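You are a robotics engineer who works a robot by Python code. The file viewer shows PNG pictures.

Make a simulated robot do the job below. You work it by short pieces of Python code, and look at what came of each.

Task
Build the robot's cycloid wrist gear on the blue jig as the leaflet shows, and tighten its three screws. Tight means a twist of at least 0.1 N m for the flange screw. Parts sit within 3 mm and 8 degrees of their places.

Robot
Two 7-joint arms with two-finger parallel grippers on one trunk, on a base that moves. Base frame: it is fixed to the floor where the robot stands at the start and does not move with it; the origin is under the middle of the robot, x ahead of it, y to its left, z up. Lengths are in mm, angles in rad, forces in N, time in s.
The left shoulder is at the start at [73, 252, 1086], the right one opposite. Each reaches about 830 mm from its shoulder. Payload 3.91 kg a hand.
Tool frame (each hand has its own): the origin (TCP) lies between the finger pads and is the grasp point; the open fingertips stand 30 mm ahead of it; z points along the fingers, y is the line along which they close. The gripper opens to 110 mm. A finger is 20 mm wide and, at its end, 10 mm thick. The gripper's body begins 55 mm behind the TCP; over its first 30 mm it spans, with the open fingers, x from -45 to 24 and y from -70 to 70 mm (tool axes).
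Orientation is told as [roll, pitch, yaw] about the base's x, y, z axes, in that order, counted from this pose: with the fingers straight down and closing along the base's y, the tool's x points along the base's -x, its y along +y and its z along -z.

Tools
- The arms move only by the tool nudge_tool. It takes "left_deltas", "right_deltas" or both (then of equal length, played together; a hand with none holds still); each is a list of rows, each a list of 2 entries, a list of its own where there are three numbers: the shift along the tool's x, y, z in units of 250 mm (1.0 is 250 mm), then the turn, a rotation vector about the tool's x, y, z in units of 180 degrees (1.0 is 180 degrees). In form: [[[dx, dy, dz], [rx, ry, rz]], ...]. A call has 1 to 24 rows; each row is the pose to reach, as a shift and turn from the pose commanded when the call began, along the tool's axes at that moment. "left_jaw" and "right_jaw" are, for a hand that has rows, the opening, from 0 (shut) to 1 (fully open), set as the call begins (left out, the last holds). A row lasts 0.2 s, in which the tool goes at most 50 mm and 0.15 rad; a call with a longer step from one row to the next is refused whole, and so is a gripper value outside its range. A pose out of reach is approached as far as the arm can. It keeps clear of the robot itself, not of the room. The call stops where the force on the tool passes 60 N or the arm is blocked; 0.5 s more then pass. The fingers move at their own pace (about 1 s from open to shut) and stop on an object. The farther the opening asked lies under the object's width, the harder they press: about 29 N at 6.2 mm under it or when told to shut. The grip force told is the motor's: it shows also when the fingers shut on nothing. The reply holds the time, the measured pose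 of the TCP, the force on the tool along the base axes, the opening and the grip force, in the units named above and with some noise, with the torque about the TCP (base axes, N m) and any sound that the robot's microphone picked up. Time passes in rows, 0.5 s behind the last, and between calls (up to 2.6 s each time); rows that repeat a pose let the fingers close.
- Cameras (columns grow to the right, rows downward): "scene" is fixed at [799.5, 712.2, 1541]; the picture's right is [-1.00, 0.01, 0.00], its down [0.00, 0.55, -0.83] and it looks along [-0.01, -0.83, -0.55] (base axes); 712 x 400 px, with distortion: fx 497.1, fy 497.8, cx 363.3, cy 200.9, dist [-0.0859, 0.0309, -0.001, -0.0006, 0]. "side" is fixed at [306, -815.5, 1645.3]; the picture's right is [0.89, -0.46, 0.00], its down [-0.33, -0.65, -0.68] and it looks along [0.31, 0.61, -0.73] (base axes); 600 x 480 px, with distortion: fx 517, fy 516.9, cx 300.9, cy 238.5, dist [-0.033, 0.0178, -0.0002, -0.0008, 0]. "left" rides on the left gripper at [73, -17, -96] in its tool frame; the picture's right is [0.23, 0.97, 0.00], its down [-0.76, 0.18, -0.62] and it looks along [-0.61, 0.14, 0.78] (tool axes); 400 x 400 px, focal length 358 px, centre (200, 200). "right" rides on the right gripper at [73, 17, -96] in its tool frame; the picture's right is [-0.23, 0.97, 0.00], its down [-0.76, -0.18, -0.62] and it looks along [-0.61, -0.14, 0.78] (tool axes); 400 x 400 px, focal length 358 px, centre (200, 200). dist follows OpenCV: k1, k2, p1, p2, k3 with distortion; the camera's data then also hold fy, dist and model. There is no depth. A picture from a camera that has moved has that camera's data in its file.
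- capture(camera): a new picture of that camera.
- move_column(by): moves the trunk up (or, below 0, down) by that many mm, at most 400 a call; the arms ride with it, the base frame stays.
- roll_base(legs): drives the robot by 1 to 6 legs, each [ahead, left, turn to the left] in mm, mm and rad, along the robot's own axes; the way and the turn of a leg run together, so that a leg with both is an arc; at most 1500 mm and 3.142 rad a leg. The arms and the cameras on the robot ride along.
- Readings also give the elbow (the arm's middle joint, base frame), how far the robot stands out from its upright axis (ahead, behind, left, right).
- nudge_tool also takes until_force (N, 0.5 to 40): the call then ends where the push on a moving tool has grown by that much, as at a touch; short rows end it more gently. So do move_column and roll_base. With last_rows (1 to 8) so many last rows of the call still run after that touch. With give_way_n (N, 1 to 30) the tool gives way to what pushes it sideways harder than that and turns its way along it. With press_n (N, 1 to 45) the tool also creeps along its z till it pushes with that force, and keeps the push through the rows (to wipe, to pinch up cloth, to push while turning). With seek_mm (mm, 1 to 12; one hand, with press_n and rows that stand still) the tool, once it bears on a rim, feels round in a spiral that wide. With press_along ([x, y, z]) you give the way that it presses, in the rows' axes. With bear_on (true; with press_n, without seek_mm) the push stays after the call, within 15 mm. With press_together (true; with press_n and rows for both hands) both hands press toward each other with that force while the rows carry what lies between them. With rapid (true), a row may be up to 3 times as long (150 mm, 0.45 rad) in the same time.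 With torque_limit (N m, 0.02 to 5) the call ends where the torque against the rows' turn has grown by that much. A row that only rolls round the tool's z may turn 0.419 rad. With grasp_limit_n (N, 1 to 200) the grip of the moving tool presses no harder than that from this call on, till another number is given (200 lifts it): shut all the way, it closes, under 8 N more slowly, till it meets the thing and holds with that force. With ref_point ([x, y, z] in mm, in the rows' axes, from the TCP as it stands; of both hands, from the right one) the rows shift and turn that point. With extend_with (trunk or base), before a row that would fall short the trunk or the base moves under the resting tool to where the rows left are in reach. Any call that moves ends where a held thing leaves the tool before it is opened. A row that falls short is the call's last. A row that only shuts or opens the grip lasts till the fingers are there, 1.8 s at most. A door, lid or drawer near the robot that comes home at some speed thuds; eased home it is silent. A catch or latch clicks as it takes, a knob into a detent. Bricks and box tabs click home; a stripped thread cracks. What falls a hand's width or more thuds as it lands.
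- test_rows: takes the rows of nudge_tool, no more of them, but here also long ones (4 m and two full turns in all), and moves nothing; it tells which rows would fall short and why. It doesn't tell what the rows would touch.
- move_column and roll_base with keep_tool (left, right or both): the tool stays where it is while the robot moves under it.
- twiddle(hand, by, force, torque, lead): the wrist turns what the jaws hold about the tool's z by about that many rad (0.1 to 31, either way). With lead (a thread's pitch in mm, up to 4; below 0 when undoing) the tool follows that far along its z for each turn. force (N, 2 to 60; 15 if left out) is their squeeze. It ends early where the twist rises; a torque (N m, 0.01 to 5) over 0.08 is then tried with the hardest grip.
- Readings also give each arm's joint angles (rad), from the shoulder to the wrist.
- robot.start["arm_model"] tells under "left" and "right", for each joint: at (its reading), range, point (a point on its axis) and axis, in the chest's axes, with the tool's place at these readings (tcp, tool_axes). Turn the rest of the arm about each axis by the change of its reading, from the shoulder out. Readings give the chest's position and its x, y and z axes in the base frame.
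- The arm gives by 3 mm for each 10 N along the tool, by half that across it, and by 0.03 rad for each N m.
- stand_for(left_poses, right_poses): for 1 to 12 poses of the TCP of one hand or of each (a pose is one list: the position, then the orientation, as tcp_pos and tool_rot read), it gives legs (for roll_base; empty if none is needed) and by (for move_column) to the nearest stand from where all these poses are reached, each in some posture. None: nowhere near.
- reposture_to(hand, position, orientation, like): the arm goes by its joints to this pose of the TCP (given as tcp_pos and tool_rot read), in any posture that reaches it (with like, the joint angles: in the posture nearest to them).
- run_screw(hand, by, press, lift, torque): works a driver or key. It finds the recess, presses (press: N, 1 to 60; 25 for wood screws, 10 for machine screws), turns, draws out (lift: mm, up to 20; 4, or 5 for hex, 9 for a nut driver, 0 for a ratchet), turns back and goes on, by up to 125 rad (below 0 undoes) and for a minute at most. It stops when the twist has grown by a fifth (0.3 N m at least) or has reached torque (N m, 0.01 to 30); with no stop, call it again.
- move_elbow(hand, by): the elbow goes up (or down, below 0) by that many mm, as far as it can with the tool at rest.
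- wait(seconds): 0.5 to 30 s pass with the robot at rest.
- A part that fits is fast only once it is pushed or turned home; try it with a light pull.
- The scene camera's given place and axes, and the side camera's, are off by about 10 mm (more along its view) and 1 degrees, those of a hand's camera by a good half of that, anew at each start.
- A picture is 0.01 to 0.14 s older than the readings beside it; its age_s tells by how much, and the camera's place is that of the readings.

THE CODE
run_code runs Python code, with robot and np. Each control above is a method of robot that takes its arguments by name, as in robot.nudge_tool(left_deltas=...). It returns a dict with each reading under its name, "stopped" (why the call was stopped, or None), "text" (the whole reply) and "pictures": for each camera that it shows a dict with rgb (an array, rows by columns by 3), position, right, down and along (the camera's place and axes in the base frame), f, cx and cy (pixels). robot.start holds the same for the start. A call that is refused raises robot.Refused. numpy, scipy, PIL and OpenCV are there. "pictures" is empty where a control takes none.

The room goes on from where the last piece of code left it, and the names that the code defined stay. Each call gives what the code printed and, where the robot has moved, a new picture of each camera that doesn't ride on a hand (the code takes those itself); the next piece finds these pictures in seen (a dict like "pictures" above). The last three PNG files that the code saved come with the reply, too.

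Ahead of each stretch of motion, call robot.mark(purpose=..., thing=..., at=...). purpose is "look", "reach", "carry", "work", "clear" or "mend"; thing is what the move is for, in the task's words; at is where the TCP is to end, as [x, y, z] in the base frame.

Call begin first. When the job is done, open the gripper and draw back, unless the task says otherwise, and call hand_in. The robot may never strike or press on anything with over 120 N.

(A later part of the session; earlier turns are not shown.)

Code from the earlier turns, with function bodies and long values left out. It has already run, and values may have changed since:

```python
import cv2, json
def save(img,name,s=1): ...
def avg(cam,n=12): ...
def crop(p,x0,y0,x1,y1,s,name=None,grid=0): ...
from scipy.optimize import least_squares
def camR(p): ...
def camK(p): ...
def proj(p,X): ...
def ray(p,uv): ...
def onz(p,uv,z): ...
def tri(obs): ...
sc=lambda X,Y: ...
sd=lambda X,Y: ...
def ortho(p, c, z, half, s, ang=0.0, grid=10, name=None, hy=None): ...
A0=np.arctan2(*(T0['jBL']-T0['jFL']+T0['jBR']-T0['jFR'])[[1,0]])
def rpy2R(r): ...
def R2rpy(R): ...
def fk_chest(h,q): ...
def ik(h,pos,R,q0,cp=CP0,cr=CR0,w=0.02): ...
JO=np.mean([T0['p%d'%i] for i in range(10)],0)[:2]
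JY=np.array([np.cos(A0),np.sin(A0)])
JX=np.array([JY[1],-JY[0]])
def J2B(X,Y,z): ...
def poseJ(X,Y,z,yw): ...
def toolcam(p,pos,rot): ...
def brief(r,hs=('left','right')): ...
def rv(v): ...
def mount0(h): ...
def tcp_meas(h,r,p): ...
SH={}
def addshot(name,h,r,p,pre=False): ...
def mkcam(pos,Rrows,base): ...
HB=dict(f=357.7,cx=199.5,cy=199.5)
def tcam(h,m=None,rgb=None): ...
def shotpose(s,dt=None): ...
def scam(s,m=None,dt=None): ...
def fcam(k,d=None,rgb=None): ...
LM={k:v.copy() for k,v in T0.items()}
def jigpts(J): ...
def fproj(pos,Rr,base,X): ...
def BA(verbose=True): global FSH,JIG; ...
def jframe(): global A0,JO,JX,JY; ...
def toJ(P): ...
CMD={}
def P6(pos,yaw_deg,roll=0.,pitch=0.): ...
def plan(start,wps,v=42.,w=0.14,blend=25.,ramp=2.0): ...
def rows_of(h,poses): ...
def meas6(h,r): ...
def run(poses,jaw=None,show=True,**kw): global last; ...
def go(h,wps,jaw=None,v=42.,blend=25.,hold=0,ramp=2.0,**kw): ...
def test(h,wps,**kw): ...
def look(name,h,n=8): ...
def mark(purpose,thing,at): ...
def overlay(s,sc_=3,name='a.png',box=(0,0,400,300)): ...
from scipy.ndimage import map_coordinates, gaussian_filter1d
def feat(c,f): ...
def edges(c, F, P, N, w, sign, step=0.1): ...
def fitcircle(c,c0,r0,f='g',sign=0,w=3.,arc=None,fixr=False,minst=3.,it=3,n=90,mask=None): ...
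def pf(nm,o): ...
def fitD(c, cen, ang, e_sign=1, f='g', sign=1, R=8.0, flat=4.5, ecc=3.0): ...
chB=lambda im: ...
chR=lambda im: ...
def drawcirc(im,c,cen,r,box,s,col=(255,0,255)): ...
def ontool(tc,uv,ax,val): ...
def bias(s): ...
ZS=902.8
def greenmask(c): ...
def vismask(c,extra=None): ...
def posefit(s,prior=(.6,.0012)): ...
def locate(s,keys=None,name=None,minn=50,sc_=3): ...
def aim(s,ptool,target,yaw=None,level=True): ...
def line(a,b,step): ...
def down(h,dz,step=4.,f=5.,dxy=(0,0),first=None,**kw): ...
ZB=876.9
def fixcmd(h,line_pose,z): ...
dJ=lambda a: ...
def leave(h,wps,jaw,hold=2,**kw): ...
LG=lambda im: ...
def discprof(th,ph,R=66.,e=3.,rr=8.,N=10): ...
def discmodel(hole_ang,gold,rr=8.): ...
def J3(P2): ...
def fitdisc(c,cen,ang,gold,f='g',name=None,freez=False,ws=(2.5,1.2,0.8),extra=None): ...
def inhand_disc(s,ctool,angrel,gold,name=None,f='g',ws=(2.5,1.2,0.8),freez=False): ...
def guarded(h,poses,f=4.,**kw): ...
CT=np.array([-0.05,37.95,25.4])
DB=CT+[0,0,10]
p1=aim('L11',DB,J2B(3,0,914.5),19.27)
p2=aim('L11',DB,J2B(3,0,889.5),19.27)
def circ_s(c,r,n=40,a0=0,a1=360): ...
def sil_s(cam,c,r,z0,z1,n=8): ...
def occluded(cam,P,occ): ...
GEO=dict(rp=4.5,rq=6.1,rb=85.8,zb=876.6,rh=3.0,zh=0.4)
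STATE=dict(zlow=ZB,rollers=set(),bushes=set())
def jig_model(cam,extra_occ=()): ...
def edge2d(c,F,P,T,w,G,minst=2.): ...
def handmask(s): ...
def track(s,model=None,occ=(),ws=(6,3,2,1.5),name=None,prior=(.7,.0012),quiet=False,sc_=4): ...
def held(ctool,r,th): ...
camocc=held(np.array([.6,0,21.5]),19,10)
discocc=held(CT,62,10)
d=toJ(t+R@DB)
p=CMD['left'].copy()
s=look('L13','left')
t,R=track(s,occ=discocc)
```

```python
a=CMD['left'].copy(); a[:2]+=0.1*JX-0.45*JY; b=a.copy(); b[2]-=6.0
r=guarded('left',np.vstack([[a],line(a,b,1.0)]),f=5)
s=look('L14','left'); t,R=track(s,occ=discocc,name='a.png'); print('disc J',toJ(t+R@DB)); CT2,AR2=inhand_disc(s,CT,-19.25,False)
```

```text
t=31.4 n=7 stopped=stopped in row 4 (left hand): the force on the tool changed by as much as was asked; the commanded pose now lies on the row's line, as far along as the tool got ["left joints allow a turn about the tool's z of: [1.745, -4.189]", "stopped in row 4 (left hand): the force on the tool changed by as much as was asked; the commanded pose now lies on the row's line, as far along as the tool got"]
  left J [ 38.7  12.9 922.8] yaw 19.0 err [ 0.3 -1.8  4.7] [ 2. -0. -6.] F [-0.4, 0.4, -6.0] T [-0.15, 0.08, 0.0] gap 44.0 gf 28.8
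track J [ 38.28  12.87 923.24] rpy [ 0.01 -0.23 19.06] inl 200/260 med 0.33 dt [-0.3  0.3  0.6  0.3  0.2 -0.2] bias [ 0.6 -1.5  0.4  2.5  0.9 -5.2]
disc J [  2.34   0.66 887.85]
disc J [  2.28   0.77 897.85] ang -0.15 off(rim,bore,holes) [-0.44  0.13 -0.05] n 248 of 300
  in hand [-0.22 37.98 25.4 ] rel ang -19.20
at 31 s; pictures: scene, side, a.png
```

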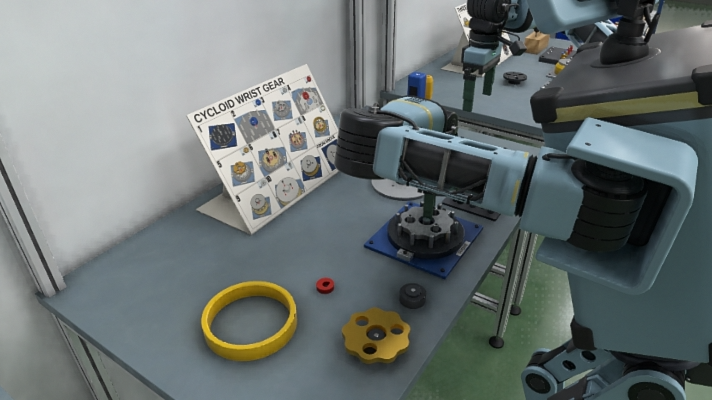

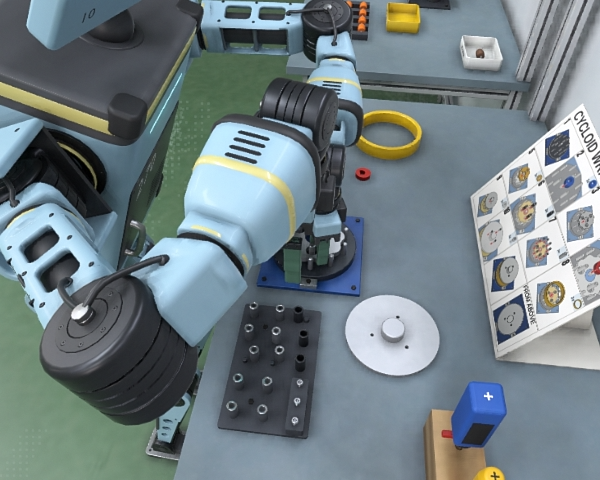

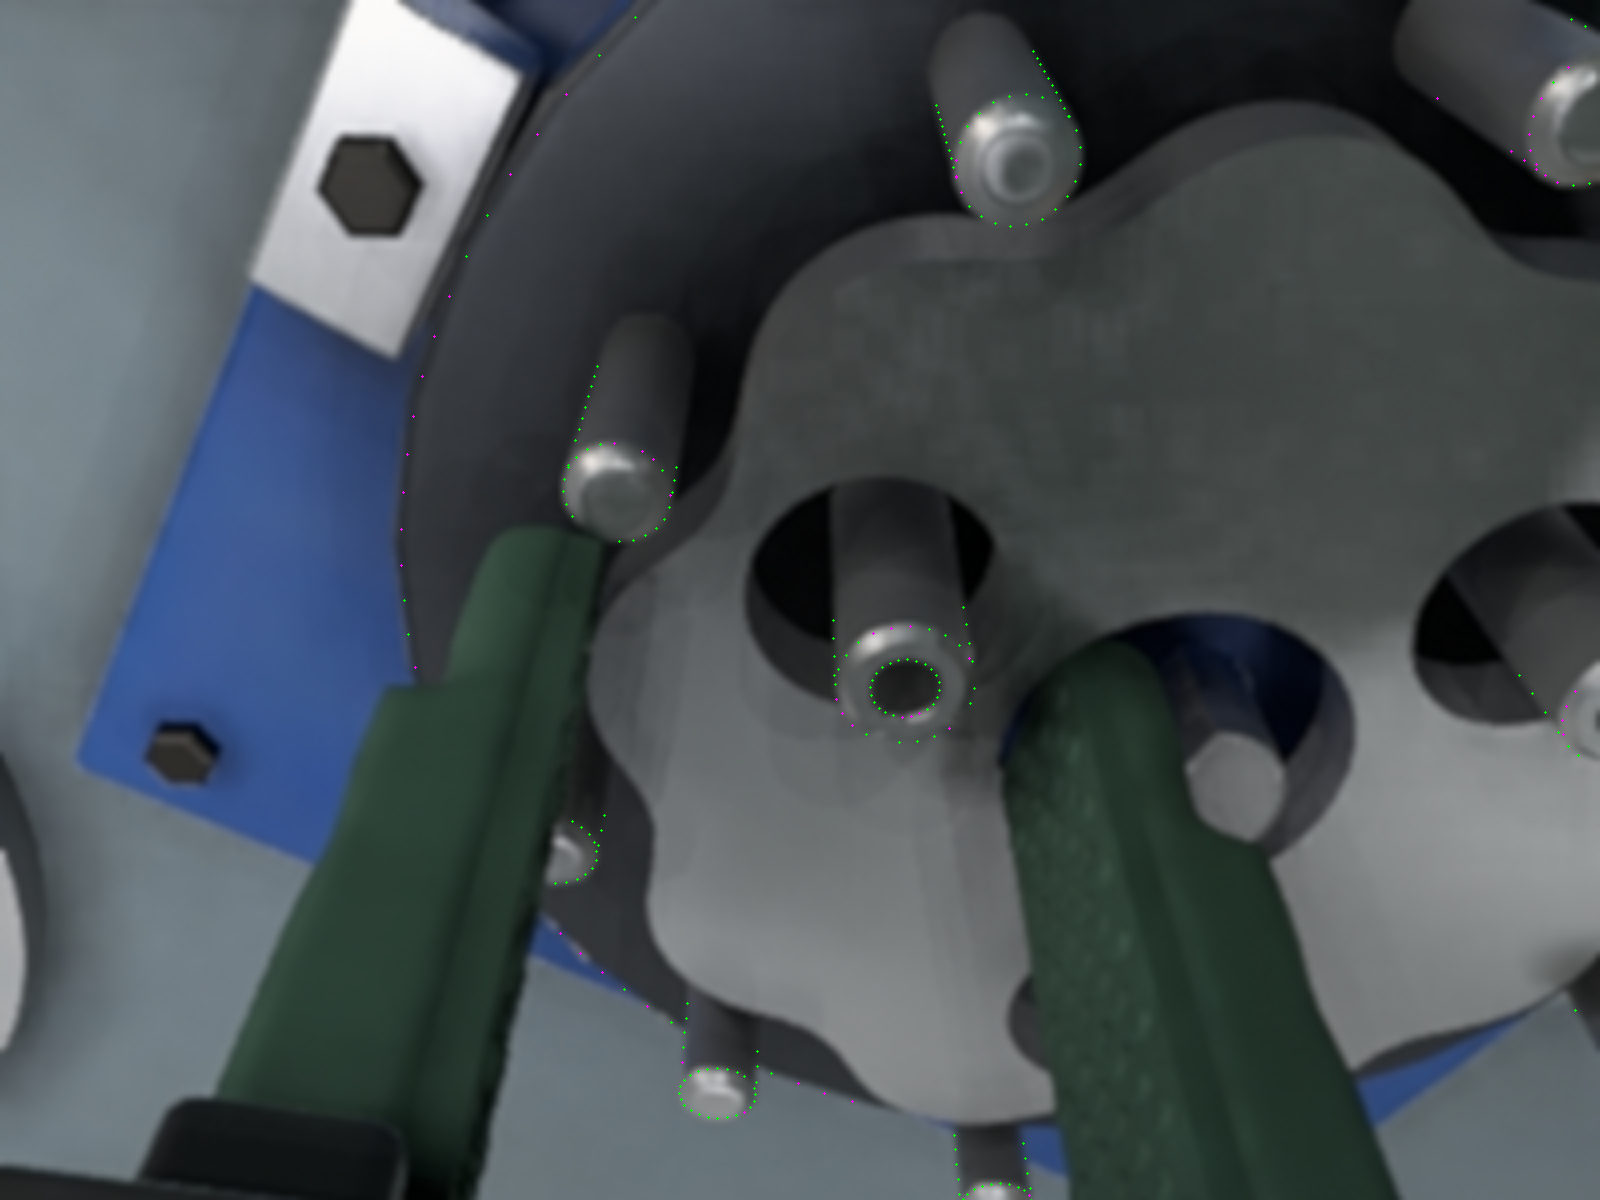

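```python
a=CMD['left'].copy(); a[:2]+=0.65*JX-0.65*JY; b=a.copy(); b[2]-=6.5
r=guarded('left',np.vstack([[a],line(a,b,1.3)]),f=6)
s=look('L15','left'); t,R=track(s,occ=discocc,name='a.png'); print('disc J',toJ(t+R@DB)); CT2,AR2=inhand_disc(s,CT,-19.25,False)
```

```text
t=33.1 n=6 stopped=None ["left joints allow a turn about the tool's z of: [1.745, -4.189]"]
  left J [ 38.   12.1 916. ] yaw 19.0 err [ 0.9 -0.6 -0.3] [ 2. -0. -6.] F [0.2, -0.6, -6.6] T [-0.28, 0.06, -0.01] gap 44.0 gf 29.2
track J [ 38.5   11.52 917.28] rpy [ 0.01 -0.26 19.06] inl 195/270 med 0.37 dt [ 0.1 -0.3  0.8  0.4 -0.1 -0.7] bias [ 0.2 -0.7  1.   2.4  0.3 -5.2]
disc J [  2.55  -0.68 881.88]
disc J [  2.46  -0.6  891.88] ang -0.08 off(rim,bore,holes) [-0.44  0.14 -0.08] n 247 of 307
  in hand [-0.2  38.02 25.4 ] rel ang -19.14
at 33 s; pictures: scene, side, a.png
```

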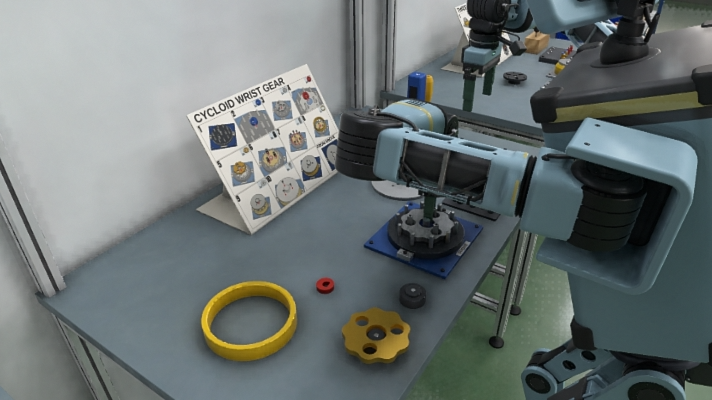

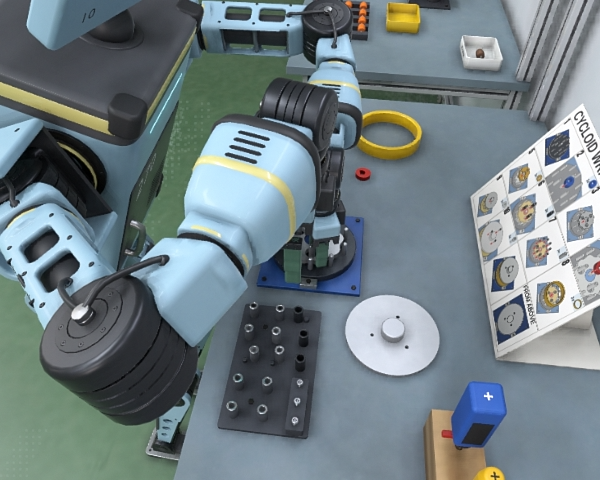

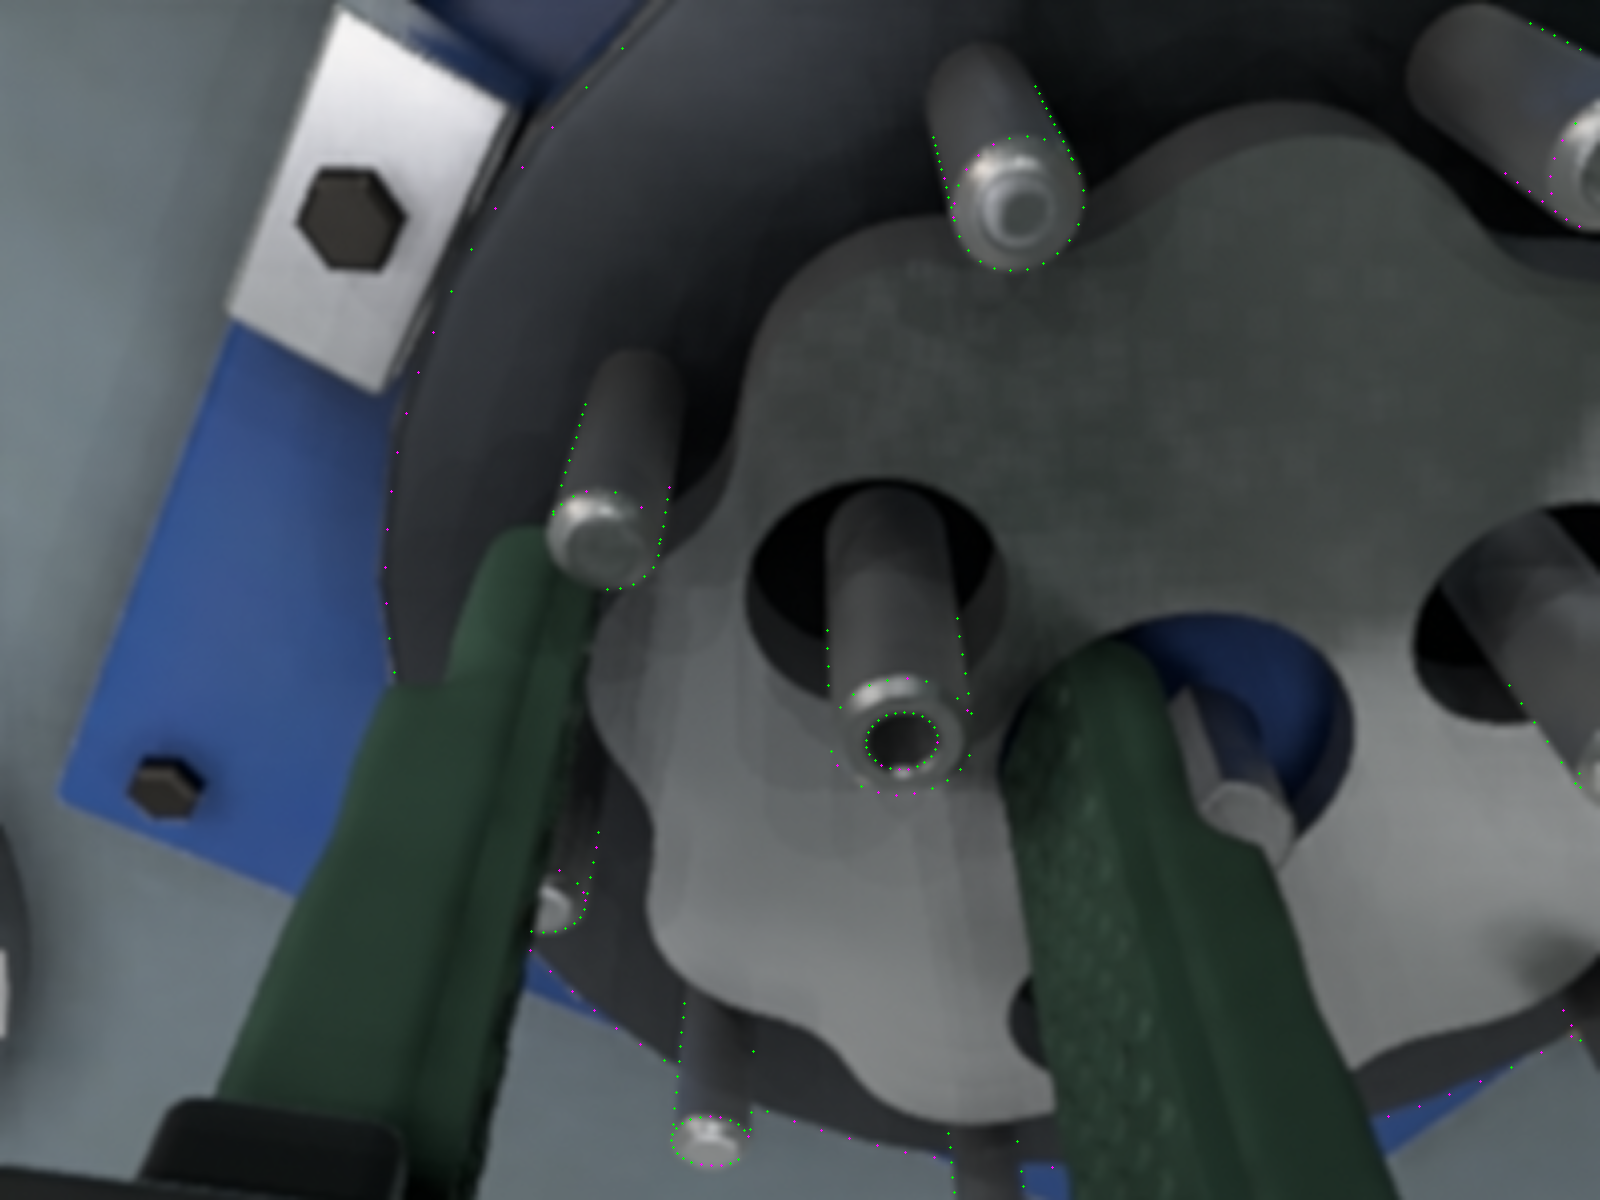

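```python
a=CMD['left'].copy(); a[:2]+=0.3*dJ(19)[:2]
mark('clear','grey disc',a)
r=run({'left':[a,a]},{'left':47.6})
s=look('L16','left'); STATE['zlow']=887
seated=lambda z:[(JO[0],JO[1],64,ZB,z)]
t,R=track(s,occ=seated(887),name='a.png')
cen,ang,off=fitdisc(scam(s),J2B(3,0,887),0,False,'g','b.png',freez=True)
```

```text
t=33.6 n=2 stopped=None ["left joints allow a turn about the tool's z of: [1.745, -4.189]"]
  left J [ 38.5  12.3 916.4] yaw 19.6 err [ 0.9 -0.8  0.1] [-3.  2.  4.] F [0.3, -2.1, 0.4] T [0.0, -0.01, 0.0] gap 47.5 gf 0.1
track J [ 38.82  11.72 917.64] rpy [-0.27 -0.22 19.56] inl 224/296 med 0.34 dt [-0.4  0.4  0.8  0.4  0.1 -1.1] bias [ 0.3 -0.8  1.3 -2.4  1.   3.5]
disc J [  2.85  -0.18 886.83] ang -0.00 off(rim,bore,holes) [-0.37  0.09 -0.05] n 299 of 323
at 34 s; pictures: scene, side, a.png, b.png
```

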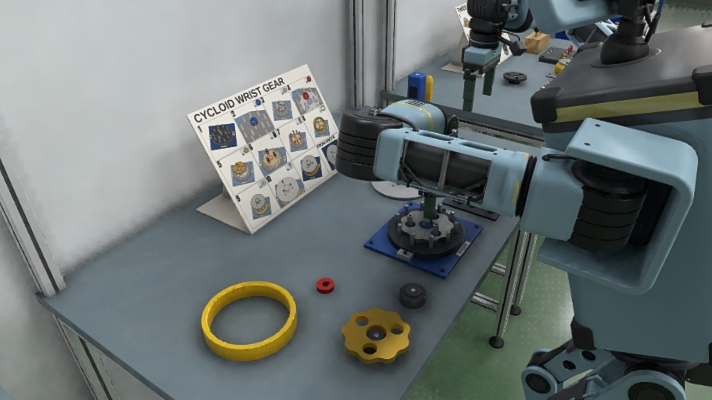

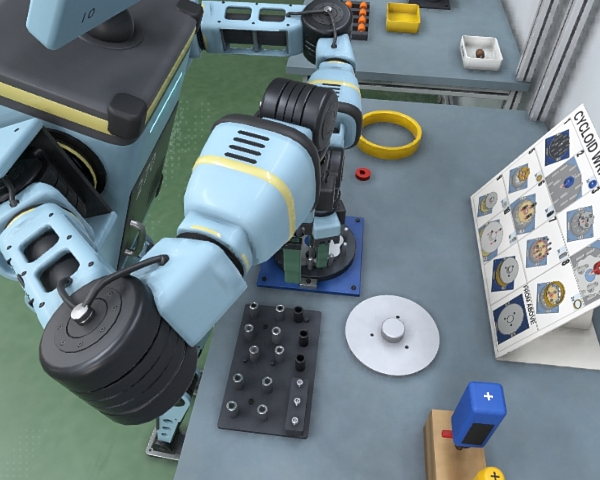

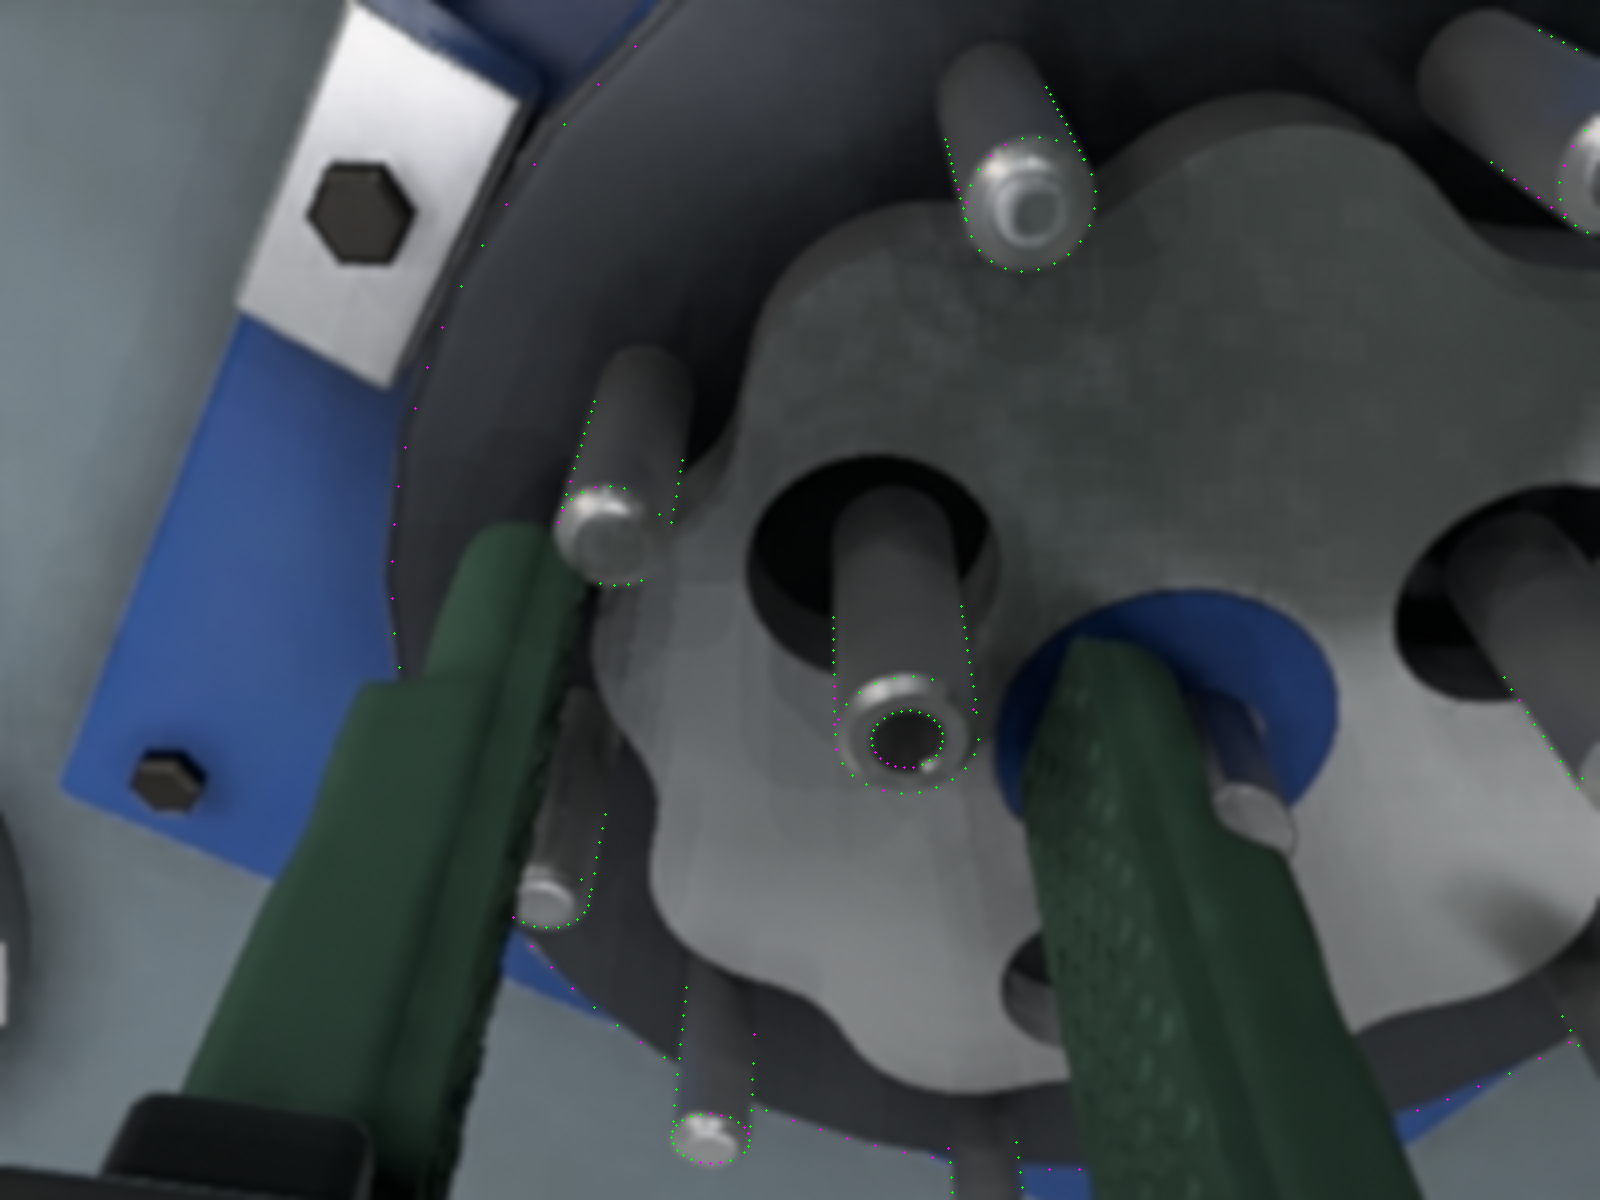

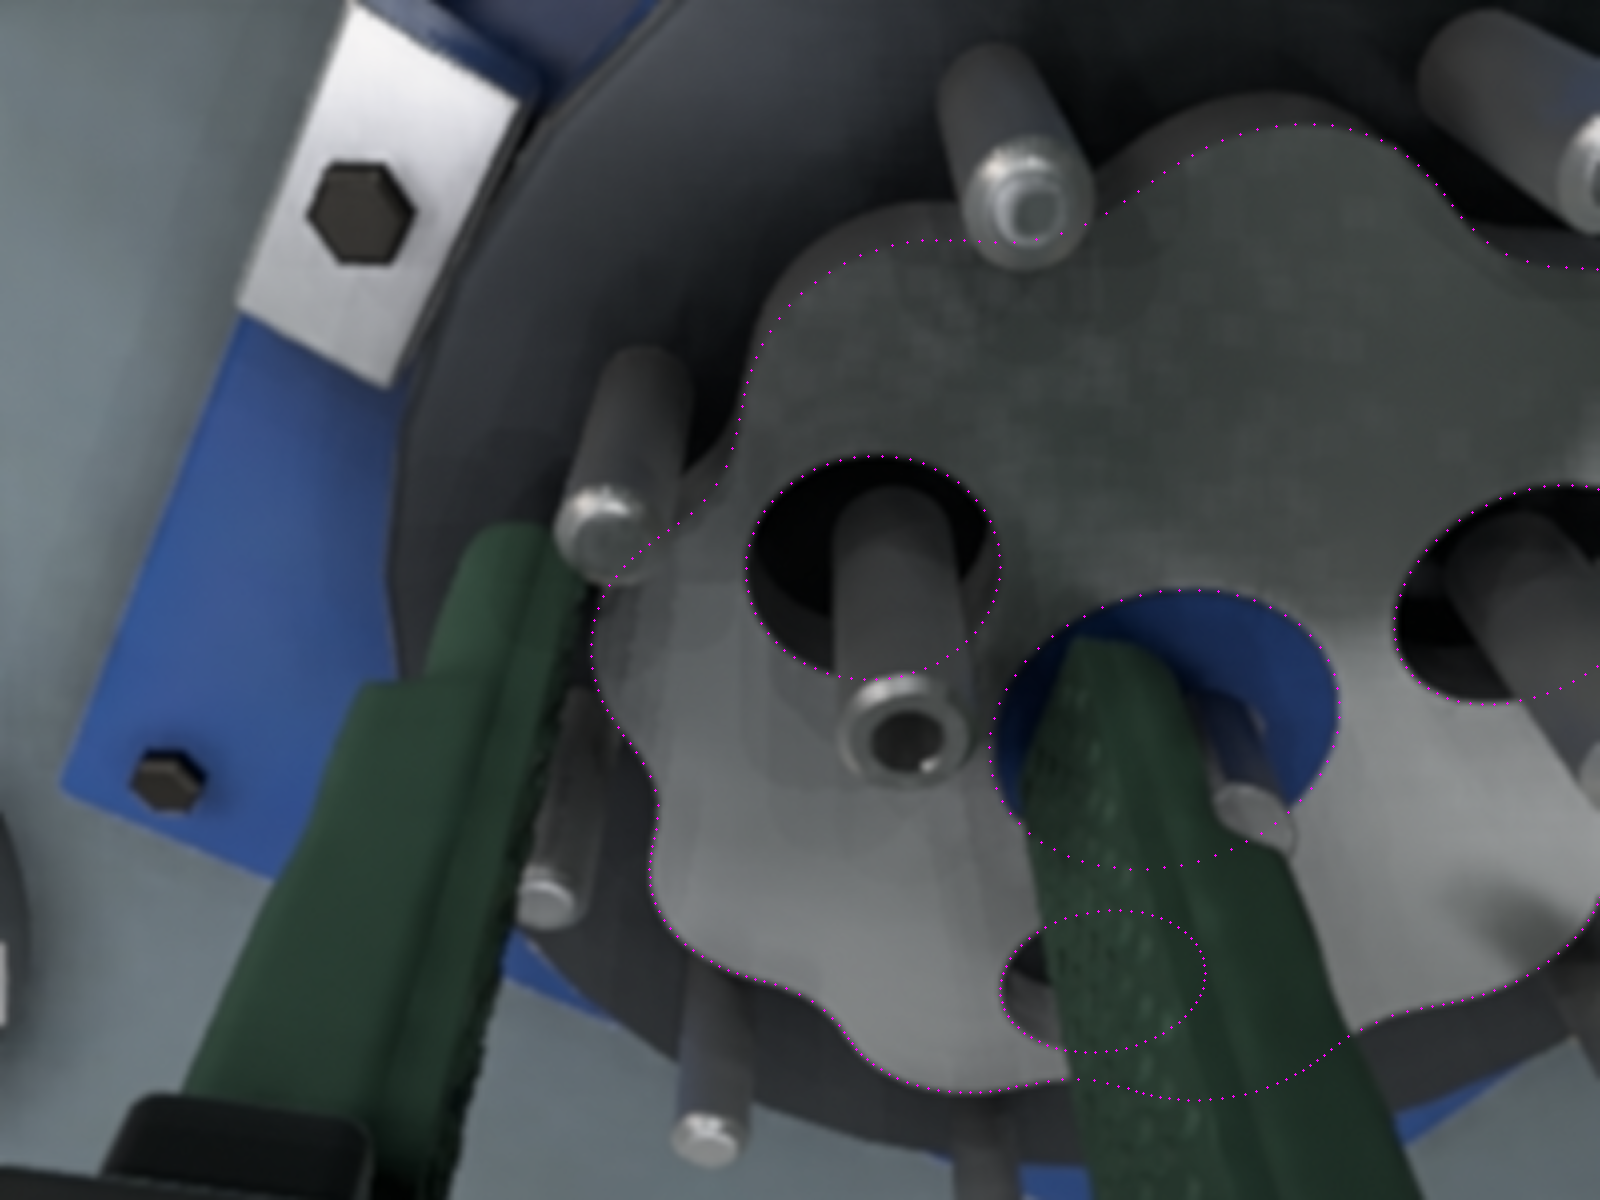

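```python
a=CMD['left'].copy(); a[:2]+=0.5*dJ(19)[:2]; up=a.copy(); up[2]=962
pre=P6(np.r_[(LM['red']+4*dJ(-79.7))[:2],925],10.3); over=pre.copy(); over[2]=955; over[:2]+=45*JX
mark('reach','red cam',np.r_[pre[:2],882])
p=plan(a,[up,over,pre],blend=18)
r=run({'left':np.vstack([[a],p])})
s=look('L17','left'); c=scam(s)
orr=fitcircle(c,LM['red'],18,chR,-1,w=3,mask=vismask(c)); pf('red',orr); Dr=fitD(c,orr['c'],-79.7,-1,chR); print(Dr,toJ(Dr['hc'])-toJ(orr['c'])); print(bias(s))
overlay(s,3);
```

```text
t=36.3 n=11 stopped=None ["left joints allow a turn about the tool's z of: [0.873, -4.887]"]
  left J [-255.1   89.5  924.5] yaw 10.5 err [ 0.7 -0.6 -0.5] [ 0. -3.  3.] F [-0.2, -0.6, 0.3] T [0.0, -0.04, 0.0] gap 47.5 gf 0.0
red J [-256.33   92.18  861.06] r 18.17 med 0.00 n 90 uv [202.4 134.6]
{'hc': array([868.89, -32.95, 861.06]), 'R': np.float64(7.998998449940418), 'flat': np.float64(4.524000000000004), 'ang': np.float64(-79.81752527758564), 'med': 0.0009585533788167844} [ 0.62 -3.09  0.  ]
[ 0.28 -0.26 -0.56  0.   -0.    0.  ]
at 36 s; pictures: scene, side, a.png
```

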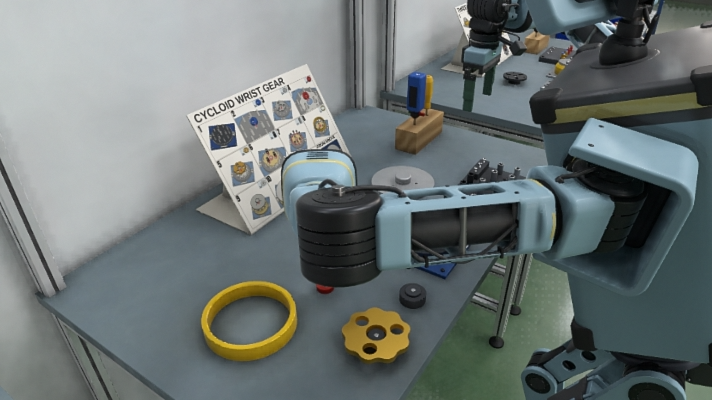

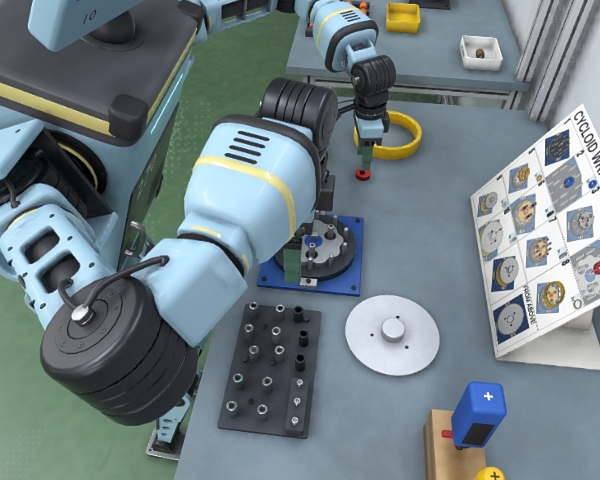

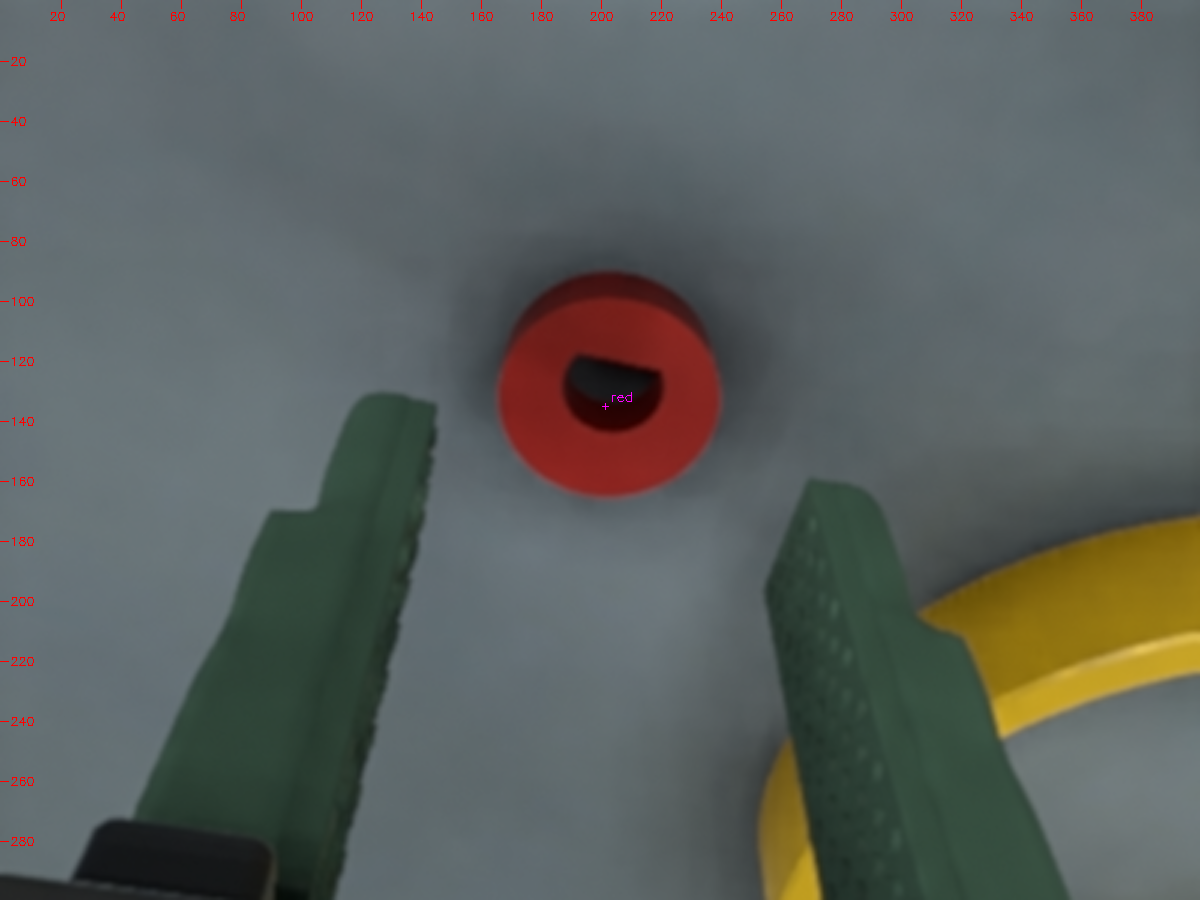

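```python
g=aim('L17',np.zeros(3),np.r_[(orr['c']+4*dJ(-79.8))[:2],883.0],10.2)
r=go('left',[g],v=22)
r=run({'left':[CMD['left']]},{'left':0})
assert 33<r['left_finger_gap']<38
s=look('L18','left'); t,R=shotpose(s); c=scam(s)
def inhand_cam(s,zt,ch,esign,guess):
    c=scam(s); t,R=shotpose(s); yaw=np.degrees(R2rpy(R)[2]-A0)
    o=fitcircle(c,t+R@[guess,0,zt],18,ch,0,w=2,minst=1.,arc=[(yaw-90-55,yaw-90+55),(yaw+90-60,yaw+90+60)])
    Dd=fitD(c,o['c'],yaw-90,esign,ch); h=R.T@(Dd['hc']-t); print(' cam r %.2f'%o['r'],R.T@(o['c']-t),'hole',h,'R %.2f flat %.2f'%(Dd['R'],Dd['flat']),'rel ang %.2f'%(Dd['ang']-(yaw-90))); return h,Dd['ang']-(yaw-90)
zt=t[2]-861.0
for dz in(-1,0,1): h,ra=inhand_cam(s,zt+dz,chR,-1,-4)
h,ra=inhand_cam(s,zt,chR,-1,-4); HOLE=h+[0,0,10]
pre=np.r_[J2B(0,0,ZS+3)-rpy2R([0,0,A0+np.radians(90-ra)])@HOLE,0,0,A0+np.radians(90-ra)]-bias('L6')*[1,1,1,0,0,0]
mark('carry','red cam',np.r_[pre[:2],919])
up=CMD['left'].copy(); up[2]=935; m1=pre.copy(); m1[:2]+=-110*JX+40*JY; m1[2]=960; m1[5]=A0+np.radians(55); over=pre.copy(); over[2]=958
r=go('left',[up,m1,over,pre],blend=14)
s=look('L19','left'); camocc=held(h*[0,1,1]+[-4,0,0],19,10); t,R=track(s,occ=lambda s:camocc(s)+seated(887),name='a.png'); inhand_cam(s,zt,chR,-1,-4); print('hole J',toJ(t+R@HOLE))
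```

```text
t=37.6 n=4 stopped=None ["left joints allow a turn about the tool's z of: [0.873, -5.061]"]
  left J [-254.8   88.9  884.2] yaw 10.1 err [ 0.3 -1.3  0.6] [ 2. -7.  0.] F [-0.3, 0.1, 0.1] T [-0.02, 0.01, 0.03] gap 47.5 gf 0.0
t=38.6 n=1 stopped=None ['left_mean force: [-0.02, -0.07, -0.04]', 'right_mean force: [-0.1, 0.2, -0.11]', "left joints allow a turn about the tool's z of: [0.873, -5.061]"]
  left J [-254.8   89.   883.8] yaw 9.9 err [ 0.4 -1.3  0.2] [ 0.  1. -3.] F [-0.7, 0.0, 0.5] T [-0.01, -0.01, -0.04] gap 35.1 gf 28.8
 cam r 18.12 [-4.58 -0.1  21.88] hole [-1.39 -0.16 21.9 ] R 8.07 flat 4.55 rel ang 0.34
 cam r 18.28 [-5.31  0.06 22.88] hole [-2.08 -0.01 22.89] R 8.14 flat 4.58 rel ang 0.41
 cam r 18.45 [-6.03  0.23 23.88] hole [-2.78  0.15 23.89] R 8.21 flat 4.63 rel ang 0.27
 cam r 18.28 [-5.31  0.06 22.88] hole [-2.08 -0.01 22.89] R 8.14 flat 4.58 rel ang 0.41
t=41.6 n=13 stopped=None ["left joints allow a turn about the tool's z of: [2.967, -2.967]"]
  left J [  1.9  -1.  939.6] yaw 89.8 err [-0.5 -0.6  1.7] [-2. -2.  3.] F [0.1, -0.4, -1.0] T [0.02, 0.01, 0.01] gap 35.1 gf 29.2
track J [  1.45  -0.6  939.16] rpy [-0.06 -0.1  89.66] inl 306/369 med 0.28 dt [-0.1 -0.5 -0.2  0.2  0.3 -0.8] bias [ 0.1 -0.4  1.2 -1.1 -1.7  1.3]
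 cam r 17.94 [-4.95 -0.03 22.89] hole [-2.26 -0.04 22.88] R 8.06 flat 4.79 rel ang -1.94
hole J [ -0.69  -0.54 906.27]
at 42 s; pictures: scene, side, a.png
```

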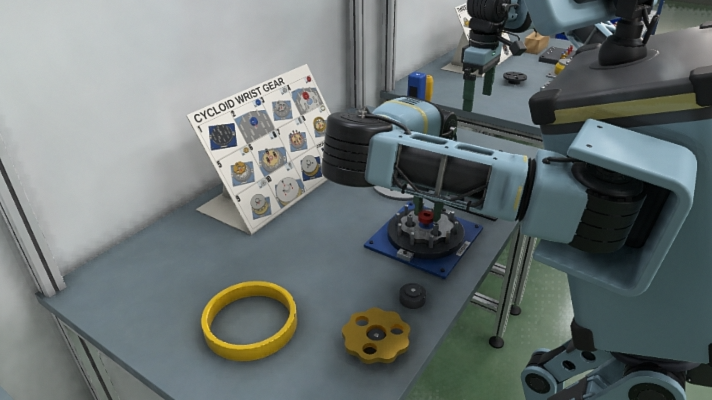

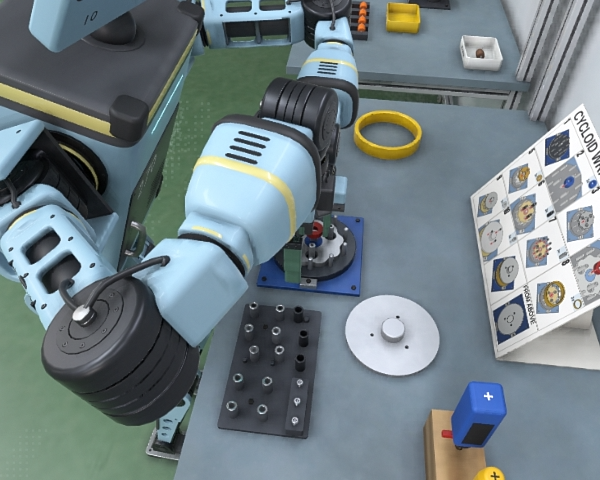

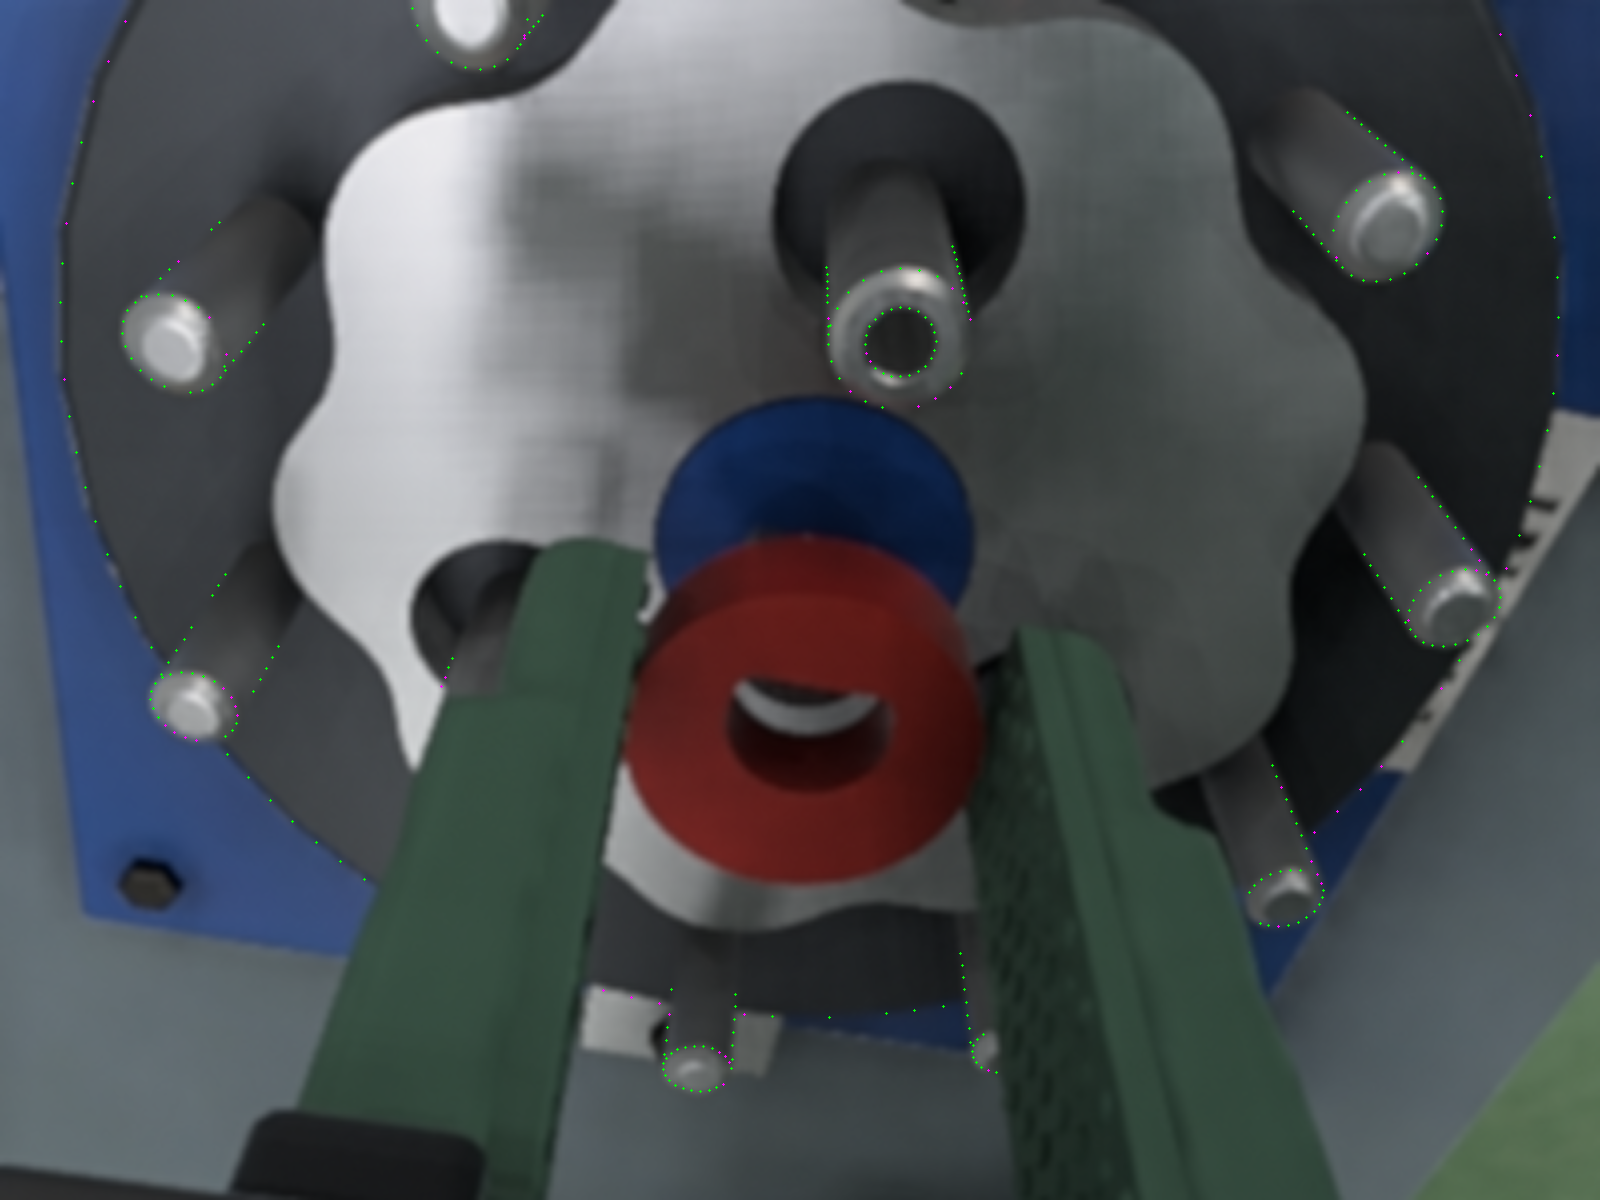

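```python
HOLE=np.array([-1.7,-0.08,32.3])
a=CMD['left'].copy(); a[:2]+=0.4*JX+0.45*JY; m=a.copy(); m[2]-=6.5; b=a.copy(); b[2]-=906.9-887+1.2
r=guarded('left',np.vstack([line(a,m,1.7),line(m,b,3.5)]),f=5)
s=look('L20','left'); t,R=track(s,occ=lambda s:camocc(s)+seated(887),name='a.png'); print('hole J',toJ(t+R@HOLE))
```

```text
t=44.1 n=9 stopped=stopped in row 9 (left hand): the force on the tool changed by as much as was asked; the commanded pose now lies on the row's line, as far along as the tool got ["left joints allow a turn about the tool's z of: [2.967, -2.967]", "stopped in row 9 (left hand): the force on the tool changed by as much as was asked; the commanded pose now lies on the row's line, as far along as the tool got"]
  left J [  2.2  -1.3 920.4] yaw 89.7 err [-1.  -0.1  3.6] [-4. -2.  1.] F [1.5, 0.4, 1.1] T [-0.01, 0.02, 0.02] gap 35.1 gf 29.5
track J [  2.34  -0.47 920.57] rpy [-0.13 -0.1  89.53] inl 302/368 med 0.27 dt [ 0.6 -0.5  0.4  0.1 -0.  -1.4] bias [-0.5 -0.7  0.2 -2.3 -1.7 -1. ]
hole J [  0.58  -0.3  888.28]
at 44 s; pictures: scene, side, a.png
```

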